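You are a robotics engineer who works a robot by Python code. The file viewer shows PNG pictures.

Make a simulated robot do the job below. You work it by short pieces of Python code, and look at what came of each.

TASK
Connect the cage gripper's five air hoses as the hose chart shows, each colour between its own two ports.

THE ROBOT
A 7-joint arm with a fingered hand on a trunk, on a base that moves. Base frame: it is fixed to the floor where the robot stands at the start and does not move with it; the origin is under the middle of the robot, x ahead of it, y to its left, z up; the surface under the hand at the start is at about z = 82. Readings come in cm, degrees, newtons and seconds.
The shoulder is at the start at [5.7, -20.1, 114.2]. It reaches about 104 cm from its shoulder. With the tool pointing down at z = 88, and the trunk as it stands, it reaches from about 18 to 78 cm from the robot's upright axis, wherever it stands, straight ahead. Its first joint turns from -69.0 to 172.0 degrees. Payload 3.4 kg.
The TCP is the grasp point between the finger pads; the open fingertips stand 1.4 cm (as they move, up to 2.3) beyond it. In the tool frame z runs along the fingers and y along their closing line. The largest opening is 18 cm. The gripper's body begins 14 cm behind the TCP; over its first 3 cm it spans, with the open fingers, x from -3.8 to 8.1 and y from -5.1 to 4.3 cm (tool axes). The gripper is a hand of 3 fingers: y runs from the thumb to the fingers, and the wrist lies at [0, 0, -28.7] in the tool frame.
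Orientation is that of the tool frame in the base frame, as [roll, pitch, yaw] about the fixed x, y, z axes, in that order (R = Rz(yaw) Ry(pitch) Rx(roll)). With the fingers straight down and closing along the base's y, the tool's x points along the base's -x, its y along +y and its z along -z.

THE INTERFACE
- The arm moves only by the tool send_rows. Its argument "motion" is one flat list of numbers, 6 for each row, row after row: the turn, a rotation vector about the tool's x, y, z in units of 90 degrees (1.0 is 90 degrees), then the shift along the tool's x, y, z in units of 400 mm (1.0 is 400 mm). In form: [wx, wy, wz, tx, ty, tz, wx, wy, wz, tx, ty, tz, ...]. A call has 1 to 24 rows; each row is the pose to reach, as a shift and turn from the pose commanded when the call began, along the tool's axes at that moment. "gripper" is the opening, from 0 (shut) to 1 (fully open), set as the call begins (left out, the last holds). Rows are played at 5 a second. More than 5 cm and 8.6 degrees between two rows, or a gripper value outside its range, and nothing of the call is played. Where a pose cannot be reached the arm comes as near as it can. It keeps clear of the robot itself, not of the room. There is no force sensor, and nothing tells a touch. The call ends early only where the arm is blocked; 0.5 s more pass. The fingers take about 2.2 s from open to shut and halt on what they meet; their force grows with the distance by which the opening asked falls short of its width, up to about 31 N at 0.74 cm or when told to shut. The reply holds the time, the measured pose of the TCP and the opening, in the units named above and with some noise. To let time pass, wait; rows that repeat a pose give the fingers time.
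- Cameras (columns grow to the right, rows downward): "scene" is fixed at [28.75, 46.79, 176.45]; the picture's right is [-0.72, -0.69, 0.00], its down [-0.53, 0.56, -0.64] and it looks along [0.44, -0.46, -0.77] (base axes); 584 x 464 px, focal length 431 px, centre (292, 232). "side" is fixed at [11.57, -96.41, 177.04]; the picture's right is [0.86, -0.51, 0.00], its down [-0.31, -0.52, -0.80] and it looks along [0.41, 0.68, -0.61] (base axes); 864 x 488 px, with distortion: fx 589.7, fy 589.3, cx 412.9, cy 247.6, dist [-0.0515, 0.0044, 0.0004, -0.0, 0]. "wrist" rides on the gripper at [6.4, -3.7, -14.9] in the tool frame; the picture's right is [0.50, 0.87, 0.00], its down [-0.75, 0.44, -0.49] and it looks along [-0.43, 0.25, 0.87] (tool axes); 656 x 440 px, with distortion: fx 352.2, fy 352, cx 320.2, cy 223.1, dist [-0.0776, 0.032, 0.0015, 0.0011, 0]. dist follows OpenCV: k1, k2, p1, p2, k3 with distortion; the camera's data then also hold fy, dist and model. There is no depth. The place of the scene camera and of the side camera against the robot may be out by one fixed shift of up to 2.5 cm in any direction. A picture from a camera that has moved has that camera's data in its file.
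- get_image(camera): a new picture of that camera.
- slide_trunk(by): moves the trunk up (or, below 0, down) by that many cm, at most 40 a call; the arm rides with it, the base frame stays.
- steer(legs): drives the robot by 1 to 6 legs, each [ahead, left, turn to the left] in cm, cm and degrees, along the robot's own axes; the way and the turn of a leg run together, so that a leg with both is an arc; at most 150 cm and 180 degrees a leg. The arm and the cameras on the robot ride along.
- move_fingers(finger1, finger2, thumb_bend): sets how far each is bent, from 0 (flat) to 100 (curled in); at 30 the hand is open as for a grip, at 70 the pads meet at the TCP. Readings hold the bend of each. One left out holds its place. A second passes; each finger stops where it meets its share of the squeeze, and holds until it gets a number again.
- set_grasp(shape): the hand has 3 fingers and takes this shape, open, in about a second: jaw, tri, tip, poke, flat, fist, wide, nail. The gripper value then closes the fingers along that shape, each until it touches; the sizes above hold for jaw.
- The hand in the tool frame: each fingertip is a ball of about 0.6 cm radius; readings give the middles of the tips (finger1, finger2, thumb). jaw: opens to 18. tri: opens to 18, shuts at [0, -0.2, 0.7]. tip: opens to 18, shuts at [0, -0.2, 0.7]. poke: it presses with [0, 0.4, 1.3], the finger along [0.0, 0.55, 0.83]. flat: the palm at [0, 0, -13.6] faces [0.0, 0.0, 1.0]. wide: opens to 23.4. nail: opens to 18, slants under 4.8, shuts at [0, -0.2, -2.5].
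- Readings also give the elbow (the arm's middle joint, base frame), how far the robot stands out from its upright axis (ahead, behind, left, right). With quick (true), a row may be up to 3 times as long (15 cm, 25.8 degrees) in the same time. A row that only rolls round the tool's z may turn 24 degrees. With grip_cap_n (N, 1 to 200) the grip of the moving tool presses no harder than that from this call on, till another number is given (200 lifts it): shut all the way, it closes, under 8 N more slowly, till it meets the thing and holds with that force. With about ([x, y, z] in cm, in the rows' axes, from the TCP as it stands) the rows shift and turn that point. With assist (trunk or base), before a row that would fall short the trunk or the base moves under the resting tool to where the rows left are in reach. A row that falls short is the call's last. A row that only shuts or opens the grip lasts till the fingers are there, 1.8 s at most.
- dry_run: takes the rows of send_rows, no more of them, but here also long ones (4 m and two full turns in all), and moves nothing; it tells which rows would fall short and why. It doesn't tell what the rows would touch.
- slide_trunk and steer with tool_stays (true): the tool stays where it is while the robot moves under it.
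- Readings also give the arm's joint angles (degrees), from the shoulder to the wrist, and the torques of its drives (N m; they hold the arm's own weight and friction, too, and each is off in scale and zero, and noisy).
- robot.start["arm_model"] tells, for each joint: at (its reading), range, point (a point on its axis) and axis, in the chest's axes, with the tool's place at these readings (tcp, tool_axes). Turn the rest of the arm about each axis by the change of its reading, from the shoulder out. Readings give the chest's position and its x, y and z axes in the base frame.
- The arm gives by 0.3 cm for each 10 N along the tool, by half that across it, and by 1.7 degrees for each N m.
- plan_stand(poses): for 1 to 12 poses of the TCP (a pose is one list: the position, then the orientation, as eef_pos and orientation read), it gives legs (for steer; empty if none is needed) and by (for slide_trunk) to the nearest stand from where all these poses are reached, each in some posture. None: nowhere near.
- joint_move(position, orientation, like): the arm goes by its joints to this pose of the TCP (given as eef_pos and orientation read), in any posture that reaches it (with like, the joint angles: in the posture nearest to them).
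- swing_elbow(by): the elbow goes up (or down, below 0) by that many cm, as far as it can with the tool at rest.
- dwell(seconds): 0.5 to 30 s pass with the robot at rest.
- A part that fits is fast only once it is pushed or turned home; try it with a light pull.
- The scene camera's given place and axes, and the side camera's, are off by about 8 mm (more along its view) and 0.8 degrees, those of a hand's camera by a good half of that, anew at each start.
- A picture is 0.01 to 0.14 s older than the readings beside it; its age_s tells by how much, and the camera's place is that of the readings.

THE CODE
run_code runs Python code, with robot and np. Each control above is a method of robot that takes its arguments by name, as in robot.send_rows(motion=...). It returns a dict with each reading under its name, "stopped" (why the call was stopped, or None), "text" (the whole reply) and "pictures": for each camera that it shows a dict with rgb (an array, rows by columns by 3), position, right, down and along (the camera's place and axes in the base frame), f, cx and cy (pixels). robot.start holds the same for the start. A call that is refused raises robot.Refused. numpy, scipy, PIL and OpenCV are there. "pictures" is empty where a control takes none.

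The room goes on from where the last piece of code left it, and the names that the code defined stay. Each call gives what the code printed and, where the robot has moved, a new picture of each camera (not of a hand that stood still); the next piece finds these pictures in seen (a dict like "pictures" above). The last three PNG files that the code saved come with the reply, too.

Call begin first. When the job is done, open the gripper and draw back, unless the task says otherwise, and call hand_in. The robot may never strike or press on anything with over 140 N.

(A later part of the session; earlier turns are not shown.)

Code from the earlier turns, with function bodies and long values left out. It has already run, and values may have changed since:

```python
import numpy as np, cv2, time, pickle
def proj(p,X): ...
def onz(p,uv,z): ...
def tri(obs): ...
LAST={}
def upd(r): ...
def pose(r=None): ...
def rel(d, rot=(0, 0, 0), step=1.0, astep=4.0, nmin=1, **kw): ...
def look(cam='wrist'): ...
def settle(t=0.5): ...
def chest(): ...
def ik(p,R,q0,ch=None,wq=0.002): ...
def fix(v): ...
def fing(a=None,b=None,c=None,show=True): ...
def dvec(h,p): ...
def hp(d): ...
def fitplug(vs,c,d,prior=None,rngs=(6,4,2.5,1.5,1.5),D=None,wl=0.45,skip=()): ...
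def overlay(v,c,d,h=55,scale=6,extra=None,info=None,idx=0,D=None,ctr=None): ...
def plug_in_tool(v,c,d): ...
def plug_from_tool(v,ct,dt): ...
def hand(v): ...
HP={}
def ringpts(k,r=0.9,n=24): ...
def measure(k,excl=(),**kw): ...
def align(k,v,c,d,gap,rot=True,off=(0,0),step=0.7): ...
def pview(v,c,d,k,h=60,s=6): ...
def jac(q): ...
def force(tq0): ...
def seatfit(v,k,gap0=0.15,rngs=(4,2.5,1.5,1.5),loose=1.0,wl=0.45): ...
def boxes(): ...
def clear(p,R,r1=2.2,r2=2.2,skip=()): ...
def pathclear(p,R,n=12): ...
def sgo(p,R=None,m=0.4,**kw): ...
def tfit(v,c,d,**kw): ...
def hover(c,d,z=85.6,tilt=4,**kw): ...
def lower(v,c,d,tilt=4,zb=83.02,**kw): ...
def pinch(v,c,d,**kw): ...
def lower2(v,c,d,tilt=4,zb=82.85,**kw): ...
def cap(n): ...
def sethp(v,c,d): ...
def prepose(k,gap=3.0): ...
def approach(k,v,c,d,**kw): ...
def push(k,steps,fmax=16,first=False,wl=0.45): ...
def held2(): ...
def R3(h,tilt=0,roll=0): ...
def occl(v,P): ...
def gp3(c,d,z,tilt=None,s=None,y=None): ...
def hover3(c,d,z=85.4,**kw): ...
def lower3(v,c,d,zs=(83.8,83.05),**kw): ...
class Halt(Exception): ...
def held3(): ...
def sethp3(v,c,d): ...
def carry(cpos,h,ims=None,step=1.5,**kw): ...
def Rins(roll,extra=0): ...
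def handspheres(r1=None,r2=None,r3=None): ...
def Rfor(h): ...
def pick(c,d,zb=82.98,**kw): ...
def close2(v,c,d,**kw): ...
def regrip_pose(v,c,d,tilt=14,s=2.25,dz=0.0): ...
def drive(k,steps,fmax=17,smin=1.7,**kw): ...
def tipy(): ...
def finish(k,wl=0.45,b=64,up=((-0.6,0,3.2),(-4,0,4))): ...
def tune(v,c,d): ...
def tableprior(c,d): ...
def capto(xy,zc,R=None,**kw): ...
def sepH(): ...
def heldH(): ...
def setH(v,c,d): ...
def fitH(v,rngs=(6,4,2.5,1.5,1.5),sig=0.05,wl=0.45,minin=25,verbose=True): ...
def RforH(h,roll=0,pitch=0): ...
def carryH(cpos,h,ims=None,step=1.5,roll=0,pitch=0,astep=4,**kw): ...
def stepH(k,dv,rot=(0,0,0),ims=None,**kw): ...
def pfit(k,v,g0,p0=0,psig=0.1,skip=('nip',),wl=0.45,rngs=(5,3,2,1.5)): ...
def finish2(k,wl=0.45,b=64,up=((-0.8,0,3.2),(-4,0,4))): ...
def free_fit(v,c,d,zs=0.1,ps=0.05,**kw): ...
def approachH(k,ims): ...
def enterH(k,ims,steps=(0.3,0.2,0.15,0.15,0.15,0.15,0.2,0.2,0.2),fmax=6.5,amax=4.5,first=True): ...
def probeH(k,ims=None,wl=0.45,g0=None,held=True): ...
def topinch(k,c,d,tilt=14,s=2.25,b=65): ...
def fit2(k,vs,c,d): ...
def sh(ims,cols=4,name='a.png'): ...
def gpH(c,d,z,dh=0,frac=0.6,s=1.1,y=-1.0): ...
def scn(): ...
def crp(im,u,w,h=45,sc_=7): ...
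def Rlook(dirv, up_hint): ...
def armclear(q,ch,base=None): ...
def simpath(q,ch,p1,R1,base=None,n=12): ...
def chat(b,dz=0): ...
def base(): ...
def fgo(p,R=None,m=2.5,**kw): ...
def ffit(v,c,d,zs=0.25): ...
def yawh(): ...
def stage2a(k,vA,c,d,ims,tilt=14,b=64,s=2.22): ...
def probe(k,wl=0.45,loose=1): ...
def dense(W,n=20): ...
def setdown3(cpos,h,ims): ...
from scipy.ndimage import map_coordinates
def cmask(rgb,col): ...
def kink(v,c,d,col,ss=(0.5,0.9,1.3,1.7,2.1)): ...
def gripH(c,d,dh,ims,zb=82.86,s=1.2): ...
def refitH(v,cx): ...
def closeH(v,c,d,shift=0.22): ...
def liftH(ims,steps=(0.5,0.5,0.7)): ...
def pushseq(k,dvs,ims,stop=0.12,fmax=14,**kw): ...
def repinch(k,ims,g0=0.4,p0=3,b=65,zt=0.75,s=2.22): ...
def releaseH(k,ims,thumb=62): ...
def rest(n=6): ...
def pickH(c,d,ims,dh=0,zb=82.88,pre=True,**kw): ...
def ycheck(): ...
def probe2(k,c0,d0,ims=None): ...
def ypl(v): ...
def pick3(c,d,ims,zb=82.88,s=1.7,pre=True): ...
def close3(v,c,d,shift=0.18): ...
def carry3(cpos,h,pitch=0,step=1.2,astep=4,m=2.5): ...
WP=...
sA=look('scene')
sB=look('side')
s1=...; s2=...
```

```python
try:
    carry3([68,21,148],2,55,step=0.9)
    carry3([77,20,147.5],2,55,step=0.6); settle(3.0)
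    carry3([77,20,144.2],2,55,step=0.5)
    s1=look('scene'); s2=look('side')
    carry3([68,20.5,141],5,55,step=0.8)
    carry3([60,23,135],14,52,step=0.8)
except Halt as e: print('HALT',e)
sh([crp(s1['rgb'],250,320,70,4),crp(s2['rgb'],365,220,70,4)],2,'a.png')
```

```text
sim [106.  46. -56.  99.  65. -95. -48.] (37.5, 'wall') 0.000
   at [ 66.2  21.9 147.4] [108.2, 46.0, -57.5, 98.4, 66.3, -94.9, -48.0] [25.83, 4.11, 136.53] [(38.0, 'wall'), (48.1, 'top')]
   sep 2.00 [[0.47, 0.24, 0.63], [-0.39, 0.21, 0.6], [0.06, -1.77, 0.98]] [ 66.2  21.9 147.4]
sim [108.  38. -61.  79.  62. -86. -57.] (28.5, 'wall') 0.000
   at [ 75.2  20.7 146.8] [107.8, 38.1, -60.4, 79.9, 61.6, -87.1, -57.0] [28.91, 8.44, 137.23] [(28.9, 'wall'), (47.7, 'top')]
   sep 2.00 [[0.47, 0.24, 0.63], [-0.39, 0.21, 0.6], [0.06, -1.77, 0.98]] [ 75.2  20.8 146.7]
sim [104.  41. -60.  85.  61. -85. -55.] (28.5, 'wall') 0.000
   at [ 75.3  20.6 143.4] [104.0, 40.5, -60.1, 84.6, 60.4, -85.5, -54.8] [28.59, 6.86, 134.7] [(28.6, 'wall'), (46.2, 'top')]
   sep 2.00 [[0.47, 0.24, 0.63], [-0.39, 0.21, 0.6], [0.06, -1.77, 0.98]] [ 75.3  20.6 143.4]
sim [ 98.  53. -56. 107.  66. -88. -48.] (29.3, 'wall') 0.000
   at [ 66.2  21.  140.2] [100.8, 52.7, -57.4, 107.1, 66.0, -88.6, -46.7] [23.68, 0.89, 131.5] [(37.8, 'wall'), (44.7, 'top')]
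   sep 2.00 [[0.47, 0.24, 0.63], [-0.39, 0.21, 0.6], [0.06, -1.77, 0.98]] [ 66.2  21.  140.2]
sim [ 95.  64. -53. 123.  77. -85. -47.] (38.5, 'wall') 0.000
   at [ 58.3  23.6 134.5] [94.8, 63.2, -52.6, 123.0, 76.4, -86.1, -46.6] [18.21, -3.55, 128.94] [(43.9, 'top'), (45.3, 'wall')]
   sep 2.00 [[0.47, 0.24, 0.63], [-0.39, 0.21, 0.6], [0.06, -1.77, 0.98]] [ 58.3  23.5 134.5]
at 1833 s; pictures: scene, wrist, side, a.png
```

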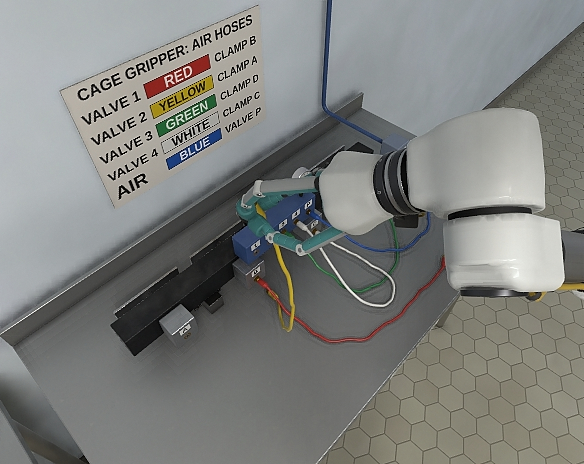

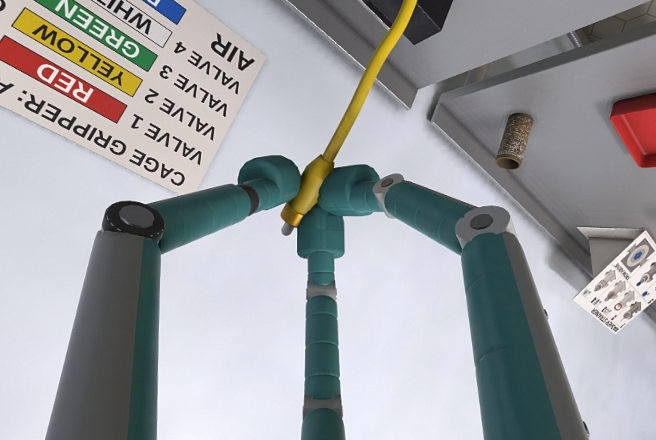

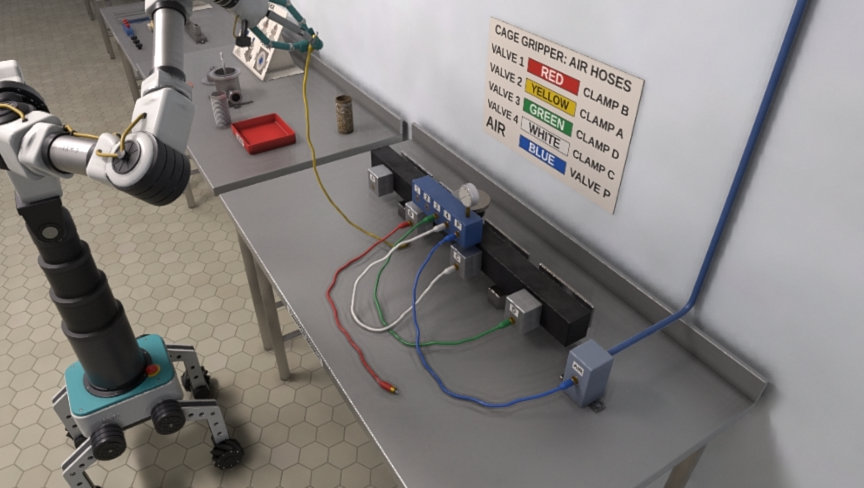

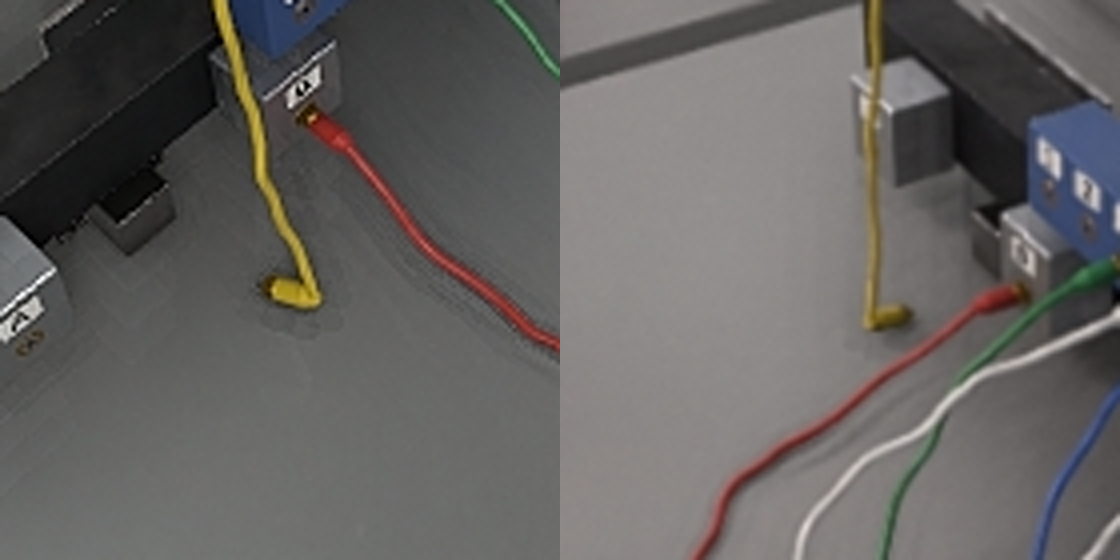

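```python
try:
    carry3([53,33,125],35,45,step=1.0)
    s1=look('scene'); s2=look('side')
    carry3([52,46,113],50,36,step=1.0)
except Halt as e: print('HALT',e)
sh([crp(s1['rgb'],270,330,100,3),crp(s2['rgb'],345,220,100,3)],2,'a.png')
```

```text
sim [ 87.  68. -52. 134.  88. -77. -57.] (39.5, 'top') 0.000
   at [ 51.1  32.5 124.3] [83.2, 67.6, -50.5, 135.6, 85.5, -76.6, -56.2] [15.93, -5.08, 126.65] [(39.6, 'top'), (51.3, 'wall')]
   sep 2.00 [[0.47, 0.24, 0.63], [-0.39, 0.21, 0.6], [0.06, -1.77, 0.98]] [ 51.1  32.5 124.3]
sim [ 78.  51. -62. 133.  78. -77. -60.] (28.5, 'top') 0.000
   at [ 50.   45.1 113. ] [78.1, 50.8, -60.7, 133.2, 78.8, -78.7, -59.9] [24.81, 1.82, 122.37] [(28.8, 'top'), (50.8, 'wall')]
   sep 2.00 [[0.47, 0.24, 0.63], [-0.39, 0.21, 0.6], [0.06, -1.77, 0.98]] [ 50.   45.1 113. ]
at 1842 s; pictures: scene, wrist, side, a.png
```

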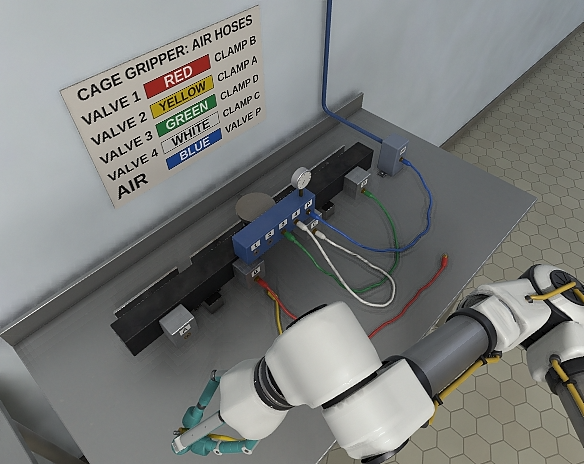

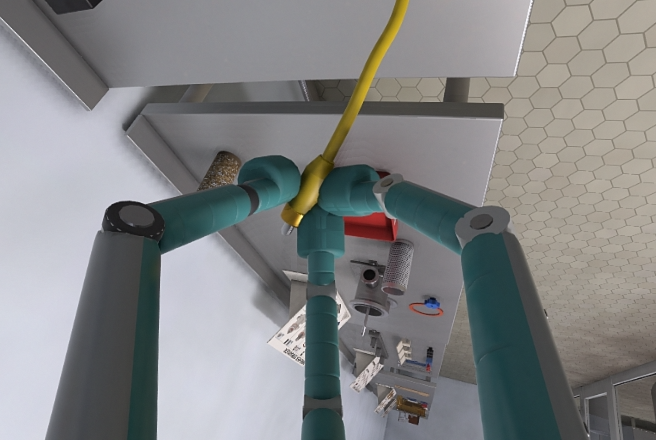

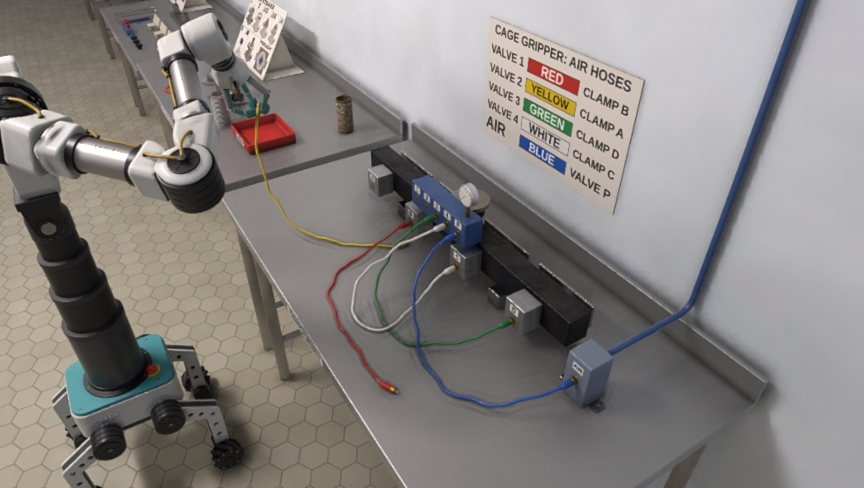

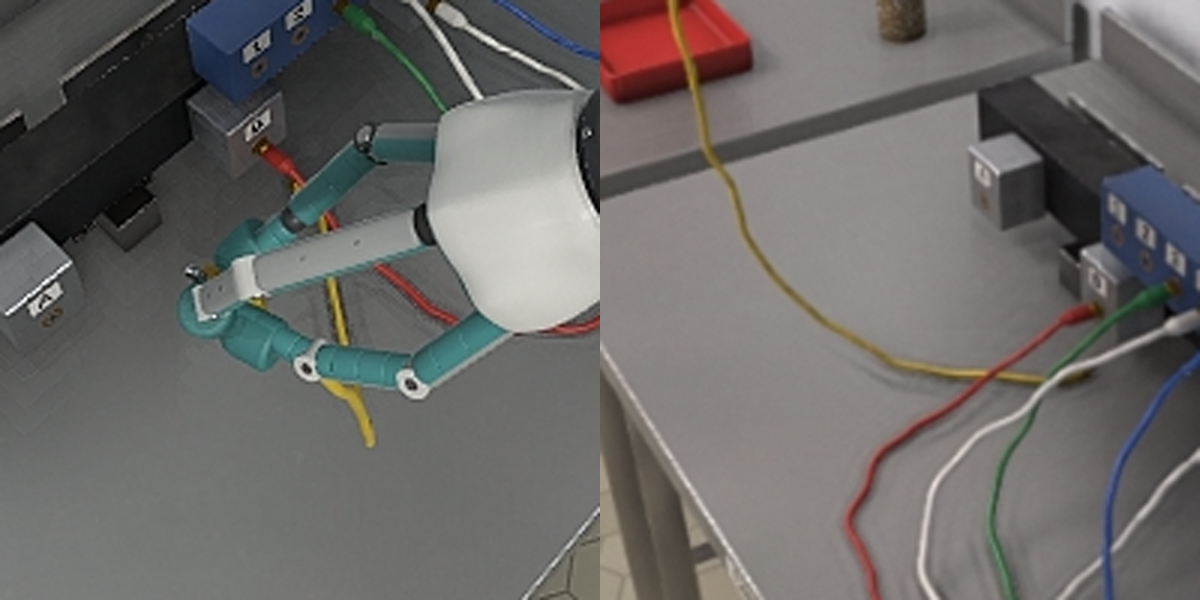

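```python
try:
    carry3([47,55,122],55,42,step=1.0)
    s1=look('scene'); s2=look('side')
    carry3([46,56,128],55,46,step=0.7)
except Halt as e: print('HALT',e)
sh([crp(s1['rgb'],270,330,100,3),crp(s2['rgb'],345,220,100,3)],2,'a.png')
```

```text
sim [ 86.  42. -57. 136.  82. -80. -51.] (29.5, 'top') 0.000
   at [ 45.3  53.7 121.6] [85.6, 41.4, -58.0, 136.7, 80.8, -80.3, -50.4] [29.28, 6.26, 126.02] [(37.0, 'top'), (55.6, 'wall')]
   sep 2.00 [[0.47, 0.24, 0.63], [-0.39, 0.21, 0.6], [0.06, -1.77, 0.98]] [ 45.4  53.7 121.6]
sim [ 90.  41. -54. 136.  84. -80. -49.] (37.5, 'top') 0.000
   at [ 44.4  55.  127.5] [90.1, 39.6, -54.1, 135.8, 84.0, -81.0, -47.8] [29.81, 6.96, 128.6] [(40.3, 'top'), (56.7, 'wall')]
   sep 2.00 [[0.47, 0.24, 0.63], [-0.39, 0.21, 0.6], [0.06, -1.77, 0.98]] [ 44.4  55.  127.5]
at 1850 s; pictures: scene, wrist, side, a.png
```

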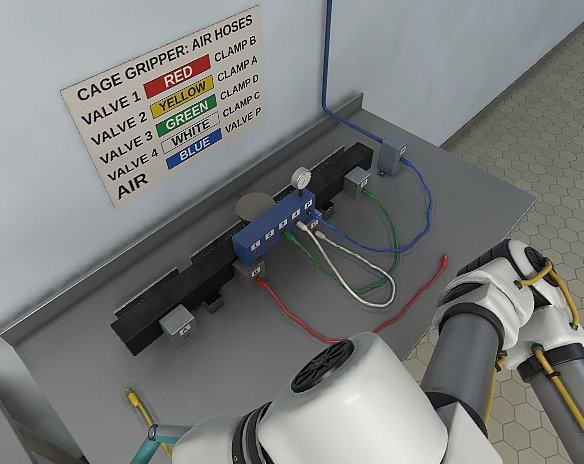

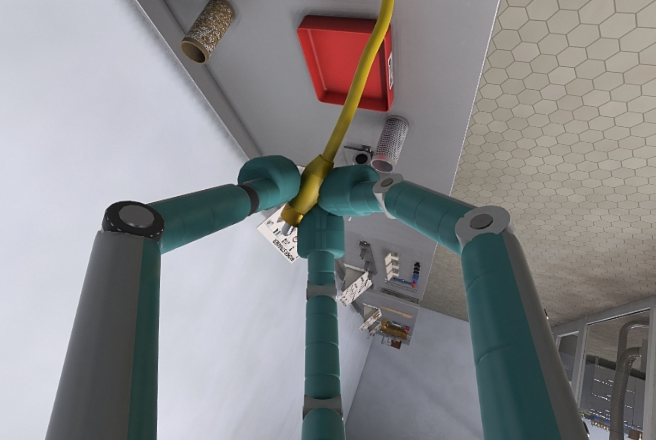

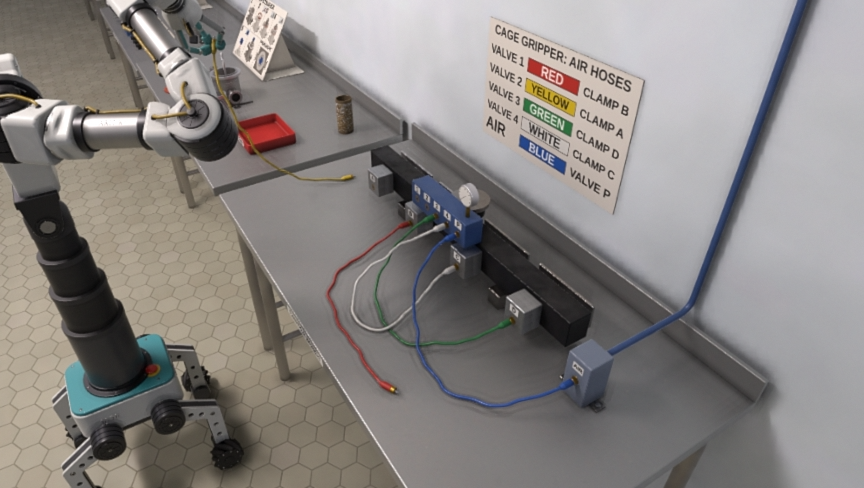

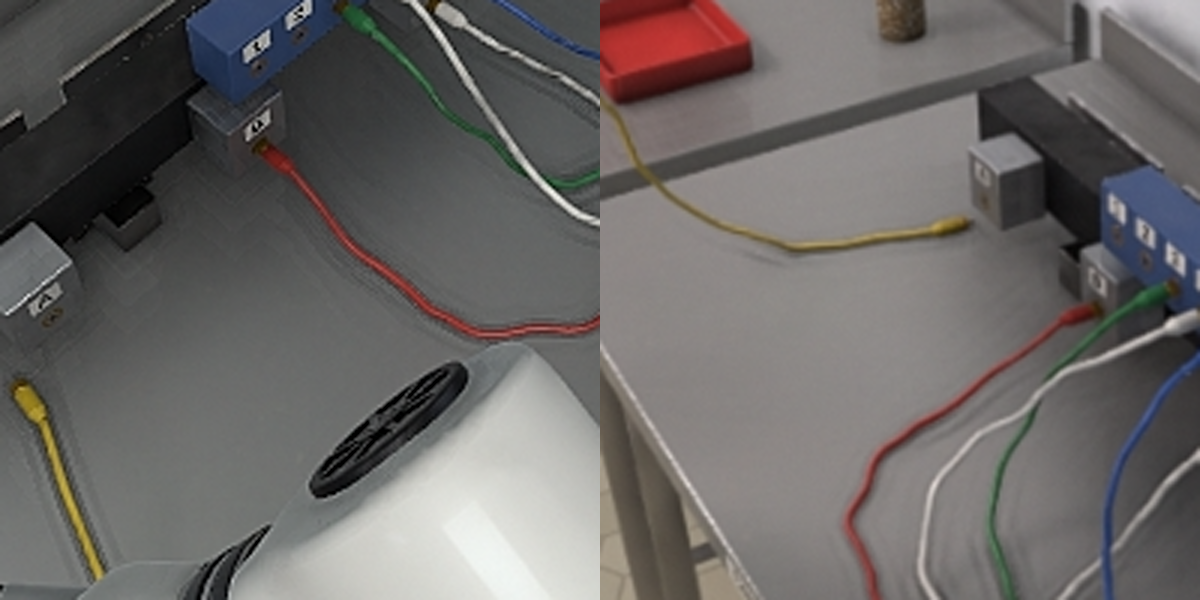

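```python
WP=[([46,53,121],0,42),([45,45,113],-55,38),([46,35,105],-80,30),([49,26,96],-65,20),([55,20.5,89],-38,8),([63,19,85],-12,3)]
q=np.array(LAST['joint angles'])
for cp,h,pt in WP:
    R=RforH(h,0,pt); p=np.array(cp)-R@HP['c']; q,w,e=simpath(q,chest(),p,R,base()); print(cp,np.round(q),w,'%.3f'%e,clear(p,R)[0])
```

```text
[46, 53, 121] [  98.   20.  -75.  138.   68. -115.   19.] (35.9, 'top') 0.000 (44.13, 'clampA', 33)
[45, 45, 113] [ 111.   12.  -96.  121.   93. -115.   69.] (28.3, 'top') 0.000 (37.39, 'clampA', 17)
[46, 35, 105] [ 104.   26. -100.  117.   93. -110.   79.] (21.1, 'top') 0.000 (30.4, 'clampA', 3)
[49, 26, 96] [  98.   45. -106.  123.   75.  -94.   54.] (13.0, 'top') 0.000 (24.95, 'clampA', 19)
[55, 20.5, 89] [  93.   53. -107.  110.   77.  -75.    8.] (6.7, 'top') 0.000 (17.96, 'plugB', 20)
[63, 19, 85] [  89.   44. -106.   86.   87.  -71.  -35.] (2.9, 'top') 0.000 (11.33, 'plugB', 22)
at 1850 s; pictures: none, as the robot has not moved
```

```python
S=[]
try:
    for cp,h,pt in WP[:4]:
        carry3(cp,h,pt,step=1.0,astep=5); S.append(crp(look('side')['rgb'],330,220,110,2))
except Halt as e: print('HALT',e)
sh(S,4,'a.png')
```

```text
sim [  98.   20.  -75.  138.   68. -115.   19.] (35.9, 'top') 0.000
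   at [ 44.1  53.9 120.6] [113.2, 22.4, -86.5, 138.7, 74.2, -100.9, 23.9] [32.73, 18.19, 141.31] [(36.0, 'top'), (58.8, 'wall')]
   sep 2.00 [[0.47, 0.24, 0.63], [-0.39, 0.21, 0.6], [0.06, -1.77, 0.98]] [ 44.1  53.9 120.6]
sim [ 111.   12.  -96.  121.   93. -115.   69.] (28.3, 'top') 0.000
   at [ 44.5  47.  112.9] [126.3, 8.2, -108.5, 120.4, 101.1, -98.7, 67.8] [30.61, 27.22, 148.58] [(28.5, 'top'), (56.2, 'wall')]
   sep 2.00 [[0.47, 0.24, 0.63], [-0.39, 0.21, 0.6], [0.06, -1.77, 0.98]] [ 44.5  47.  112.9]
sim [ 120.   21. -117.  117.  101.  -94.   77.] (21.1, 'top') 0.000
   at [ 46.3  36.9 104.9] [120.3, 19.9, -117.5, 117.1, 101.8, -93.6, 77.9] [31.81, 19.03, 144.11] [(21.3, 'top'), (52.4, 'wall')]
   sep 2.00 [[0.75, 0.1, 0.78], [-0.09, 0.33, 0.61], [-0.04, -1.78, 1.16]] [ 46.3  36.9 104.8]
sim [ 115.   40. -127.  124.   82.  -79.   56.] (13.0, 'top') 0.000
   at [48.8 28.1 96.6] [114.8, 39.0, -125.7, 124.0, 82.4, -80.3, 57.1] [28.22, 7.75, 138.14] [(13.4, 'top'), (50.4, 'wall')]
   sep 1.97 [[0.9, 0.05, 0.69], [-0.09, 0.33, 0.61], [-0.04, -1.78, 1.16]] [48.9 28.1 96.6]
at 1866 s; pictures: scene, wrist, side, a.png
```

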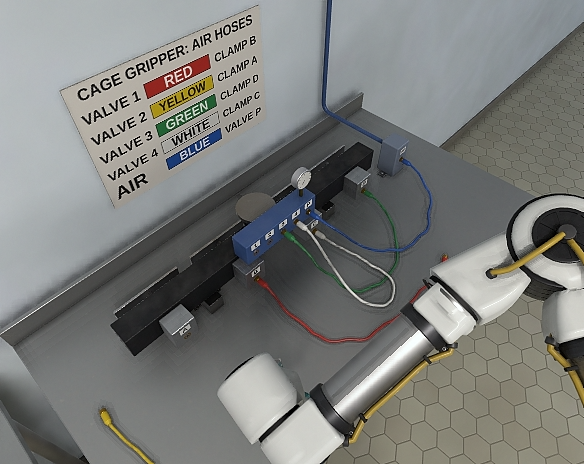

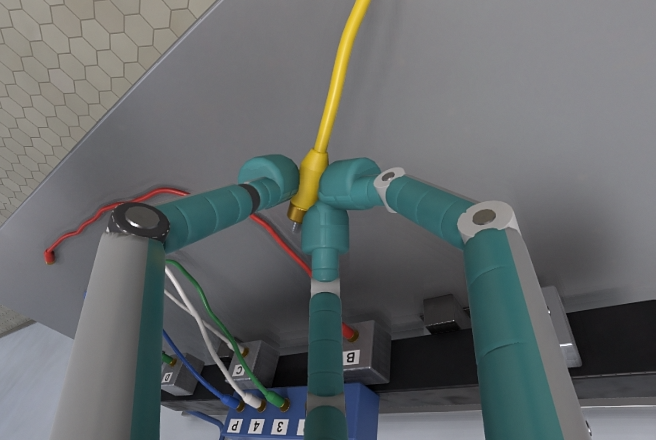

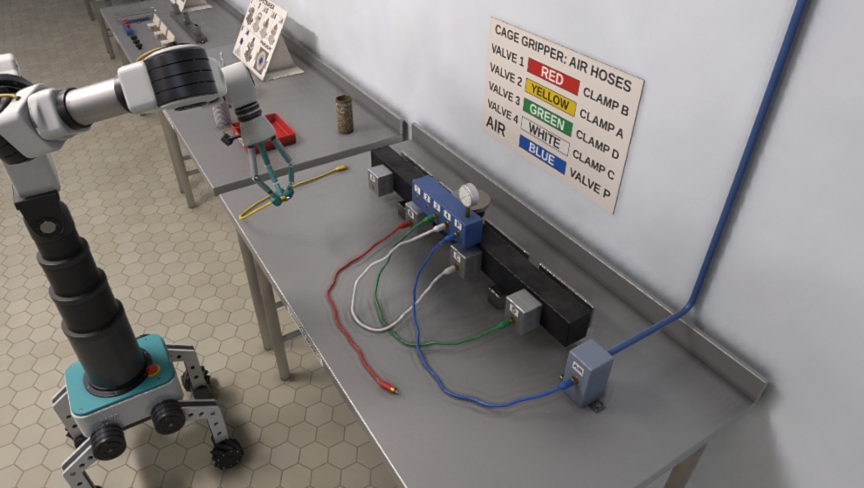

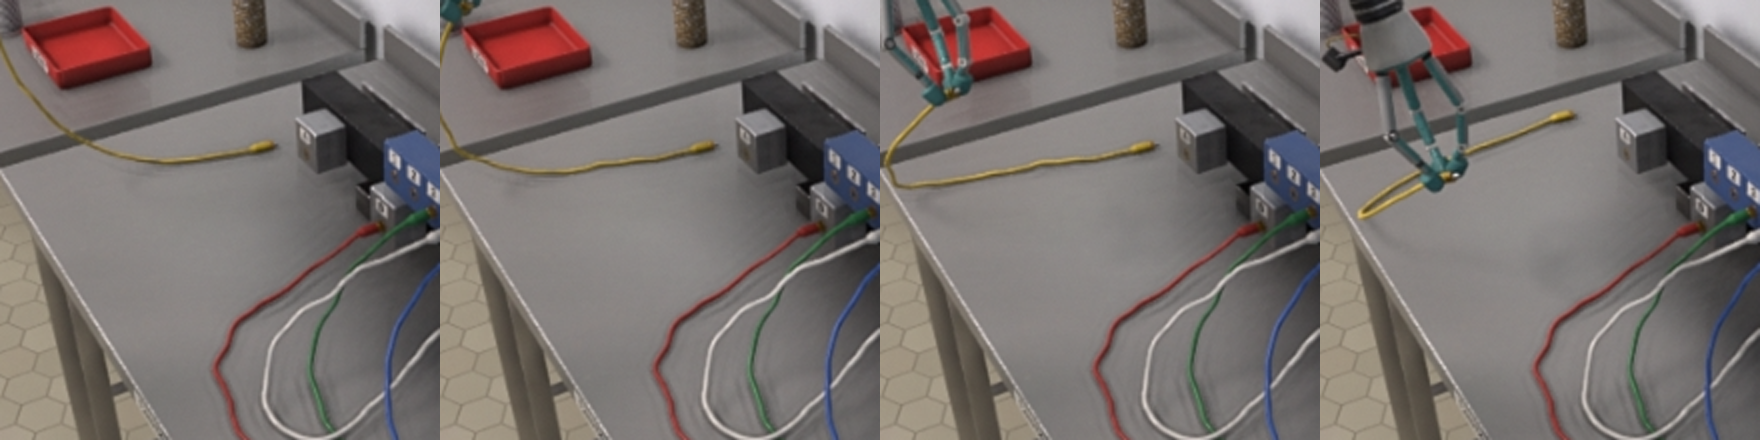

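```python
S=[]
try:
    for cp,h,pt in (([55,21,95],-50,15),([63,18,90],-36,8)):
        carry3(cp,h,pt,step=1.0,astep=5); S.append(crp(look('side')['rgb'],330,220,110,2))
except Halt as e: print('HALT',e)
sh(S,4,'a.png')
```

```text
sim [ 113.   46. -127.  115.   81.  -72.   28.] (12.3, 'top') 0.000
   at [54.4 22.7 95.5] [111.1, 47.4, -123.6, 115.1, 80.4, -74.1, 27.7] [25.53, 3.31, 134.99] [(12.4, 'top'), (44.9, 'wall')]
   sep 2.02 [[0.78, 0.15, 0.68], [-0.09, 0.33, 0.61], [-0.04, -1.78, 1.16]] [54.4 22.7 95.5]
sim [ 103.   43. -121.   92.   90.  -66.   -6.] (7.7, 'top') 0.000
   at [62.1 19.6 90.8] [105.7, 43.0, -122.7, 93.5, 90.7, -66.0, -4.7] [28.23, 5.52, 131.98] [(8.0, 'top'), (36.9, 'wall')]
   sep 2.02 [[0.78, 0.15, 0.68], [-0.09, 0.33, 0.61], [-0.04, -1.78, 1.16]] [62.1 19.6 90.8]
at 1873 s; pictures: scene, wrist, side, a.png
```

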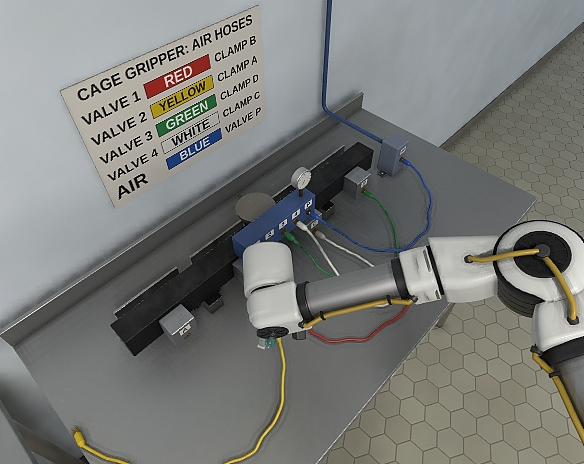

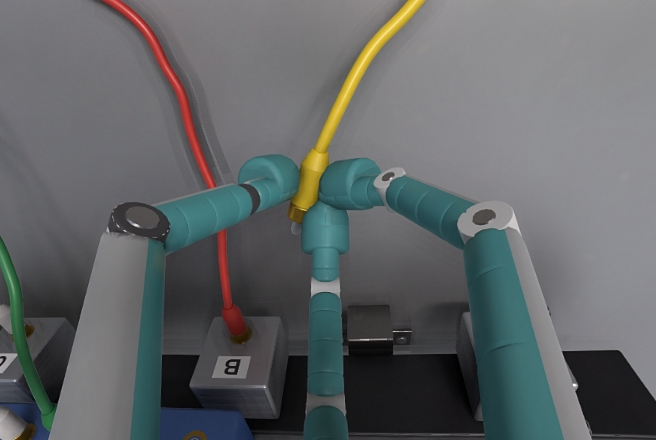

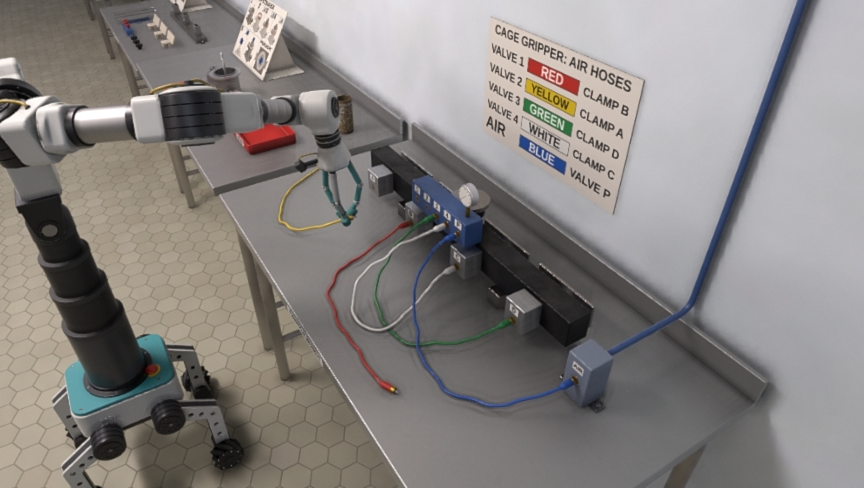

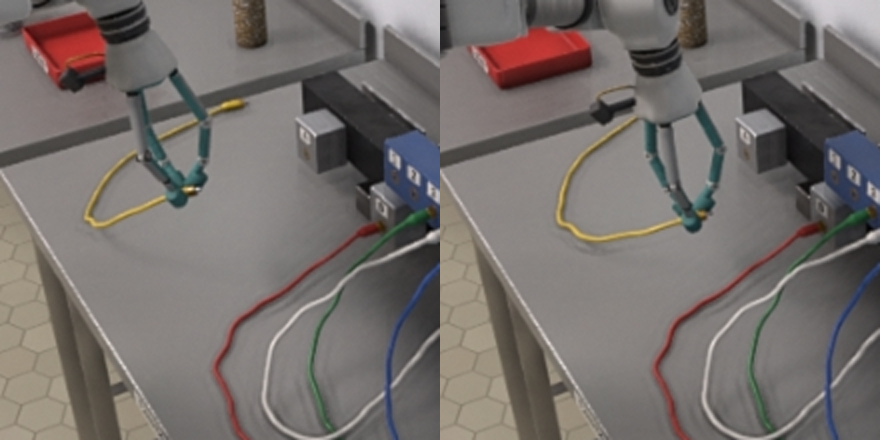

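```python
s=look('scene'); print('R',onz(s,(76,431),82.7),'bow',onz(s,(232,462),82.4),onz(s,(280,410),82.4), 'left edge',onz(s,(45,405),82),onz(s,(80,460),82))
settle(3.0); s2=look('scene')
v=fix(look()); ims=[]; best=[]
for yaw in (10,17,22):
    dt=np.array([-np.cos(np.radians(yaw)),np.sin(np.radians(yaw)),0]); g=np.array([0.2,-0.85,1.0])
    c,d=plug_from_tool(v,g+1.7*dt,dt)
    def prior(c,d):
        a,b=plug_in_tool(v,c,d); g=a-1.7*b
        return np.array([(g[2]-1.0)/0.05,b[2]/0.1])
    c,d,info=fitplug([v],c,d,prior,rngs=(6,4,2.5,1.5,1.5),skip=('nip',),wl=0.45); best.append((info['inl'],c,d)); print(yaw,info['inl'],info['n'],np.round(plug_in_tool(v,c,d),2).ravel(),hp(d))
_,c,d=max(best,key=lambda t:t[0]); sh([overlay(v,c,d,60,4),crp(s['rgb'],100,400,60,4),crp(s2['rgb'],100,400,60,4)],3,'a.png')
```

```text
R [77.578 59.592 82.7  ] bow [50.343 41.293 82.4  ] [50.494 27.762 82.4  ] left edge [87.521 61.655 82.   ] [72.408 61.839 82.   ]
10 24 29 [-1.29 -0.53  1.07 -0.97  0.24  0.05] [-22.302   4.978]
17 24 29 [-1.29 -0.53  1.07 -0.97  0.24  0.05] [-22.302   4.978]
22 24 29 [-1.29 -0.53  1.07 -0.97  0.24  0.05] [-22.302   4.978]
at 1876 s; pictures: scene, wrist, side, a.png
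```

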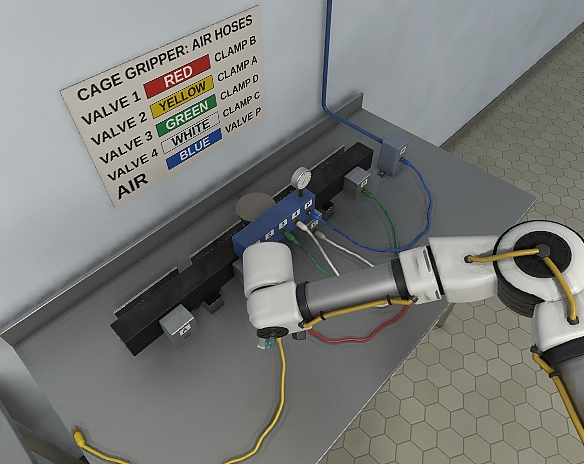

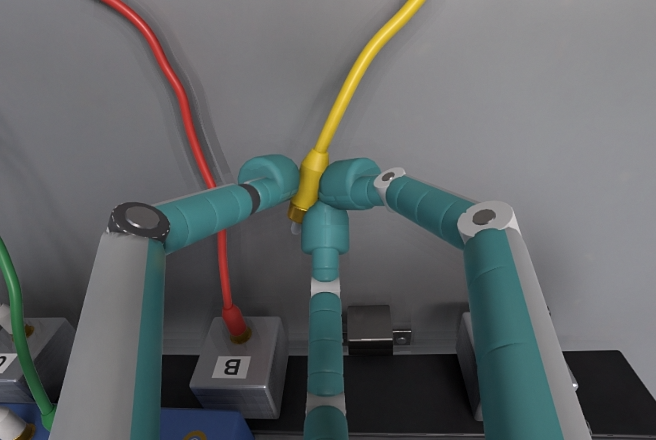

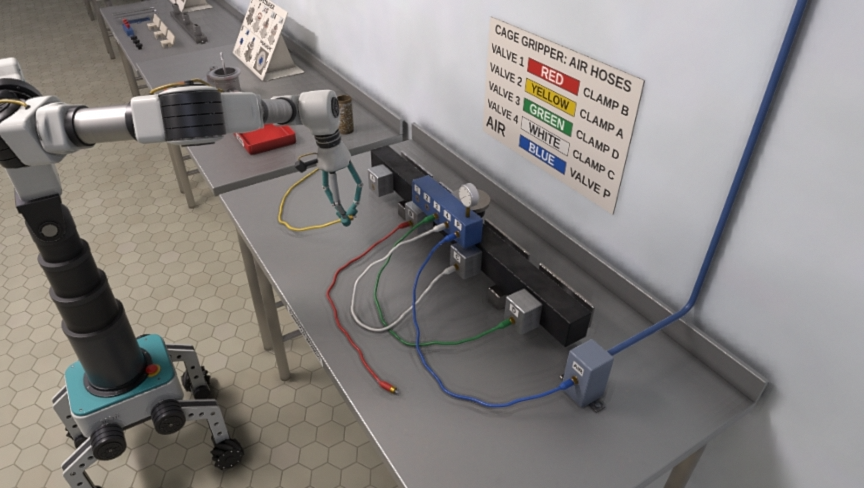

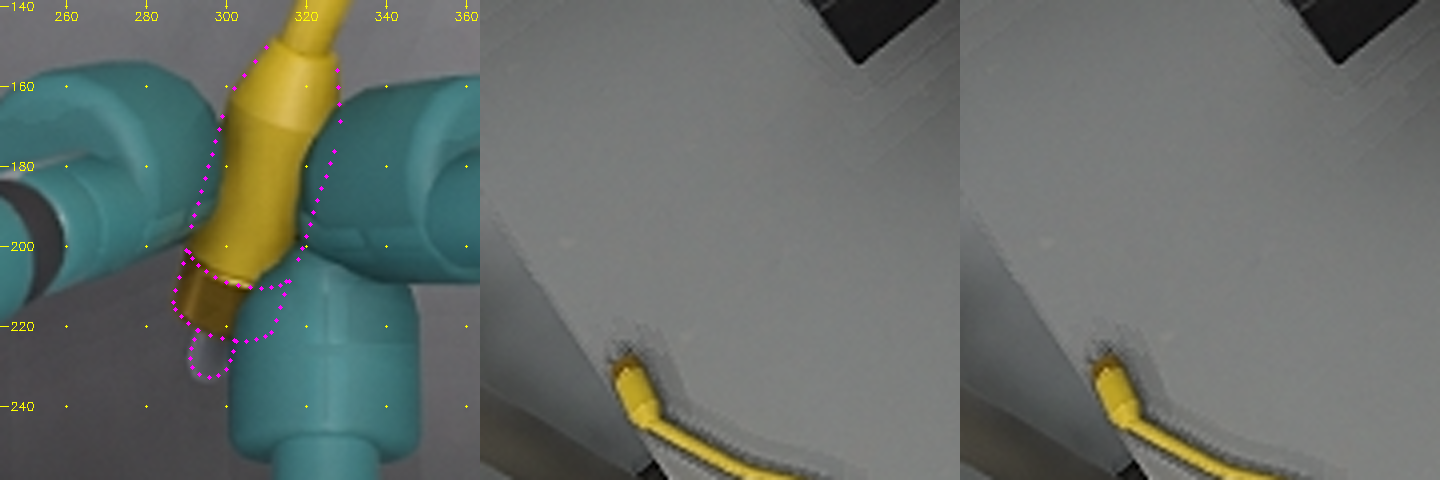

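```python
ct,dt=plug_in_tool(v,c,d); HP.update(c=ct,d=dt,ref=ct-3.6*dt); ims=[]
def hosedir(v,c,d,col,z0=None,ss=(0.5,0.9,1.3,1.7,2.1)):
    M=cmask(v['rgb'],col); J=c-3.6*d; n=np.array([-d[1],d[0],0]); n/=np.linalg.norm(n); out=[]; o0=0
    for s in ss:
        us=np.linspace(-0.9,0.9,61)+o0; P=np.array([J-d*s+n*u for u in us]); P[:,2]-=0.06*s
        uv=np.array([np.ravel(proj(v,p))[:2] for p in P]); m=map_coordinates(M,[uv[:,1],uv[:,0]],order=1)
        w=(m>0.55*m.max()); o0=us[w].mean(); out.append((s,o0))
    o=np.array(out); a=np.polyfit(o[:,0],o[:,1],1); k_=-np.degrees(np.arctan(a[0])); print('kink %.1f'%k_,np.round(o[:,1],2)); return k_
try:
    R=RforH(-24,0,0); print('hand z axis',R[:,2])
    carry3([64,18.6,86],-24,0,step=0.8)
    carry3([65.5,18,83.6],-26,0,step=0.5)
    v=fix(look()); c,d=plug_from_tool(v,HP['c'],HP['d']); ims.append(overlay(v,c,d,90,3)); print(c,hp(d)); hosedir(v,c,d,'yellow')
    print([np.round(hand(v)[0]+hand(v)[1]@t,2) for t in v['tips']])
except Halt as e: print('HALT',e)
sh(ims,3,'a.png')
```

```text
hand z axis [ 0.04  -0.031 -0.999]
sim [ 100.   39. -120.   82.   98.  -65.  -12.] (4.0, 'top') 0.000
   at [63.3 19.8 86.8] [99.7, 39.4, -119.8, 83.0, 96.7, -65.8, -11.1] [30.0, 7.43, 129.18] [(4.3, 'top'), (35.2, 'wall')]
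   sep 1.96 [[0.8, 0.02, 0.72], [-0.09, 0.33, 0.61], [-0.04, -1.78, 1.16]] [63.2 19.8 86.8]
sim [  96.   37. -119.   75.   98.  -65.  -13.] (1.6, 'top') 0.000
TOO CLOSE
HALT move
at 1878 s; pictures: scene, wrist, side
```

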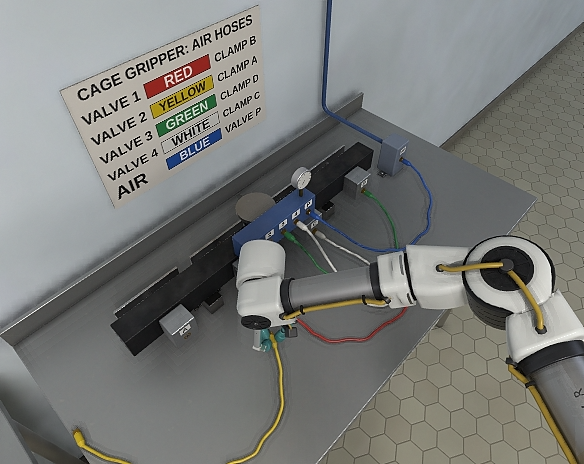

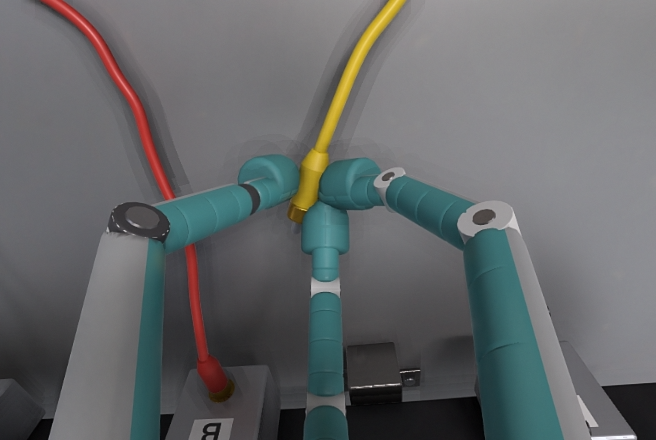

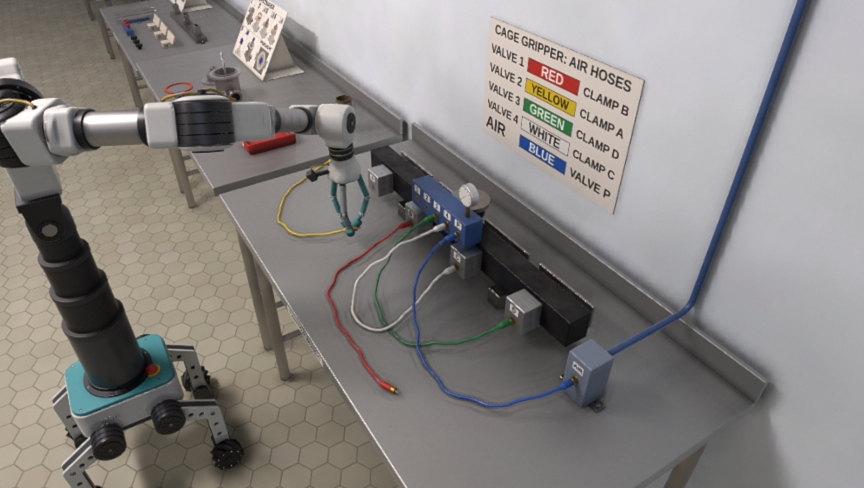

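```python
ims=[]
try:
    carry3([65.5,18,83.5],-26,0,step=0.5,m=0.3)
    v=fix(look()); c,d=plug_from_tool(v,HP['c'],HP['d']); ims.append(overlay(v,c,d,90,3)); print(c,hp(d)); hosedir(v,c,d,'yellow')
    print([np.round(hand(v)[0]+hand(v)[1]@t,2) for t in v['tips']])
except Halt as e: print('HALT',e)
sh(ims,3,'a.png')
```

```text
sim [  96.   37. -119.   75.   98.  -64.  -13.] (1.5, 'top') 0.000
   at [64.9 19.3 84.7] [96.1, 36.6, -119.0, 76.3, 97.3, -65.2, -12.7] [31.06, 8.92, 127.63] [(1.9, 'top'), (33.7, 'wall')]
   sep 1.96 [[0.8, 0.02, 0.72], [-0.09, 0.33, 0.61], [-0.04, -1.78, 1.16]] [64.9 19.3 84.6]
[65.697 18.058 83.582] [-25.691  -0.274]
kink -5.6 [0.02 0.05 0.09 0.14 0.17]
[array([64.41, 19.82, 83.83]), array([65.29, 19.5 , 83.98]), array([63.94, 17.88, 83.44])]
at 1880 s; pictures: scene, wrist, side, a.png
```

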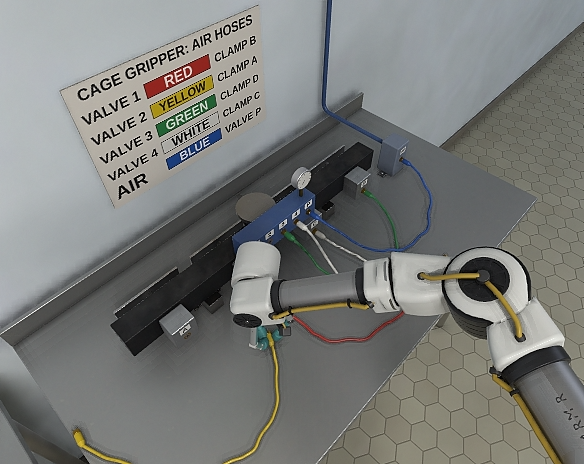

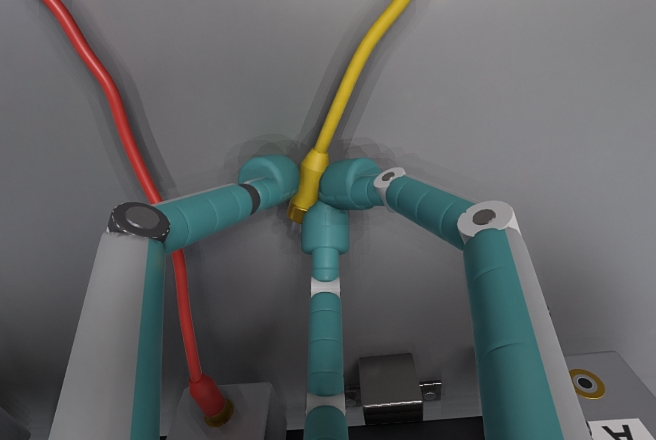

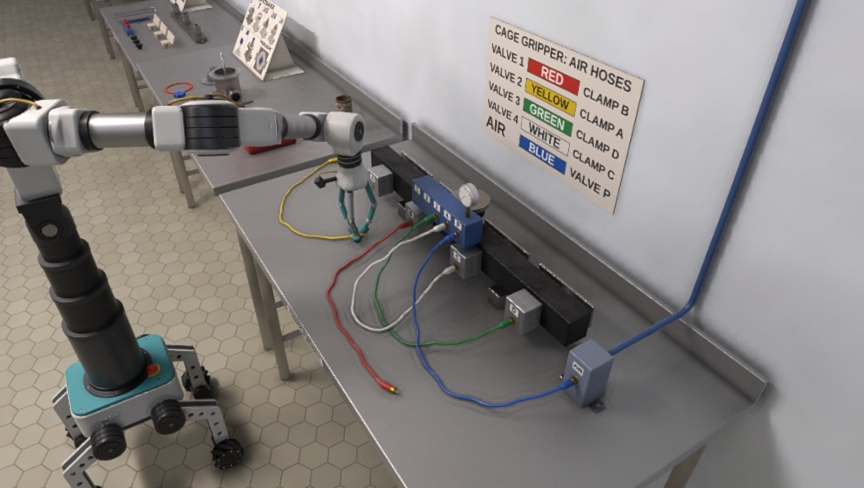

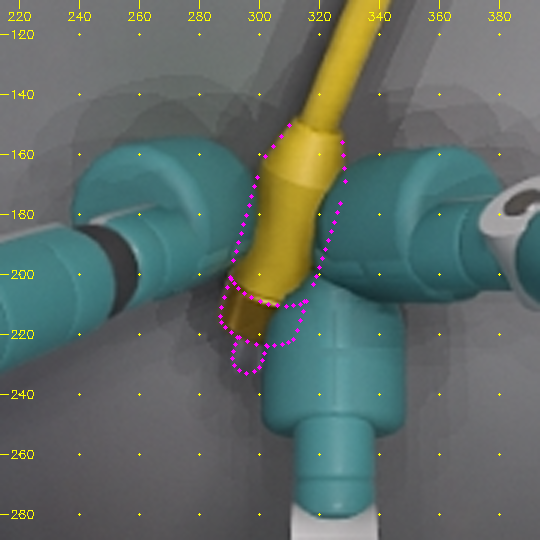

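```python
ims=[]
try:
    J=c-3.6*d; cp=J+3.6*dvec(-31,0)+0.3*dvec(-31,0); cp[2]=82.95
    carry3(cp,-31,0,step=0.3,m=0.1)
    fing(69,69,66); fing(69,69,60); settle()
    v=fix(look()); ims.append(crp(v['rgb'],305,190,70,4))
    rel([0,0,2.8],step=0.8); settle(1.0); v=fix(look()); ims.append(crp(v['rgb'],305,190,70,4))
except Halt as e: print('HALT',e)
sh(ims,3,'a.png')
```

```text
sim [  95.   36. -119.   73.   98.  -65.  -10.] (0.9, 'top') 0.000
   at [65.1 19.  84. ] [96.0, 35.8, -120.2, 74.8, 98.2, -64.2, -8.1] [31.46, 9.53, 127.49] [(1.2, 'top'), (33.3, 'wall')]
   sep 1.90 [[0.79, -0.1, 0.6], [-0.09, 0.33, 0.61], [-0.04, -1.78, 1.16]] [65.1 19.  84. ]
(69, 69, 66) [[0.87, 0.47, 0.65], [-0.64, 0.45, 0.7], [-0.04, -1.53, 0.76]] [69.0, 69.0, 66.0] None
(69, 69, 60) [[0.72, 0.39, 0.69], [-0.76, 0.49, 0.75], [0.06, -2.9, 0.69]] [69.0, 69.0, 59.0] None
at 1887 s; pictures: scene, wrist, side, a.png
```

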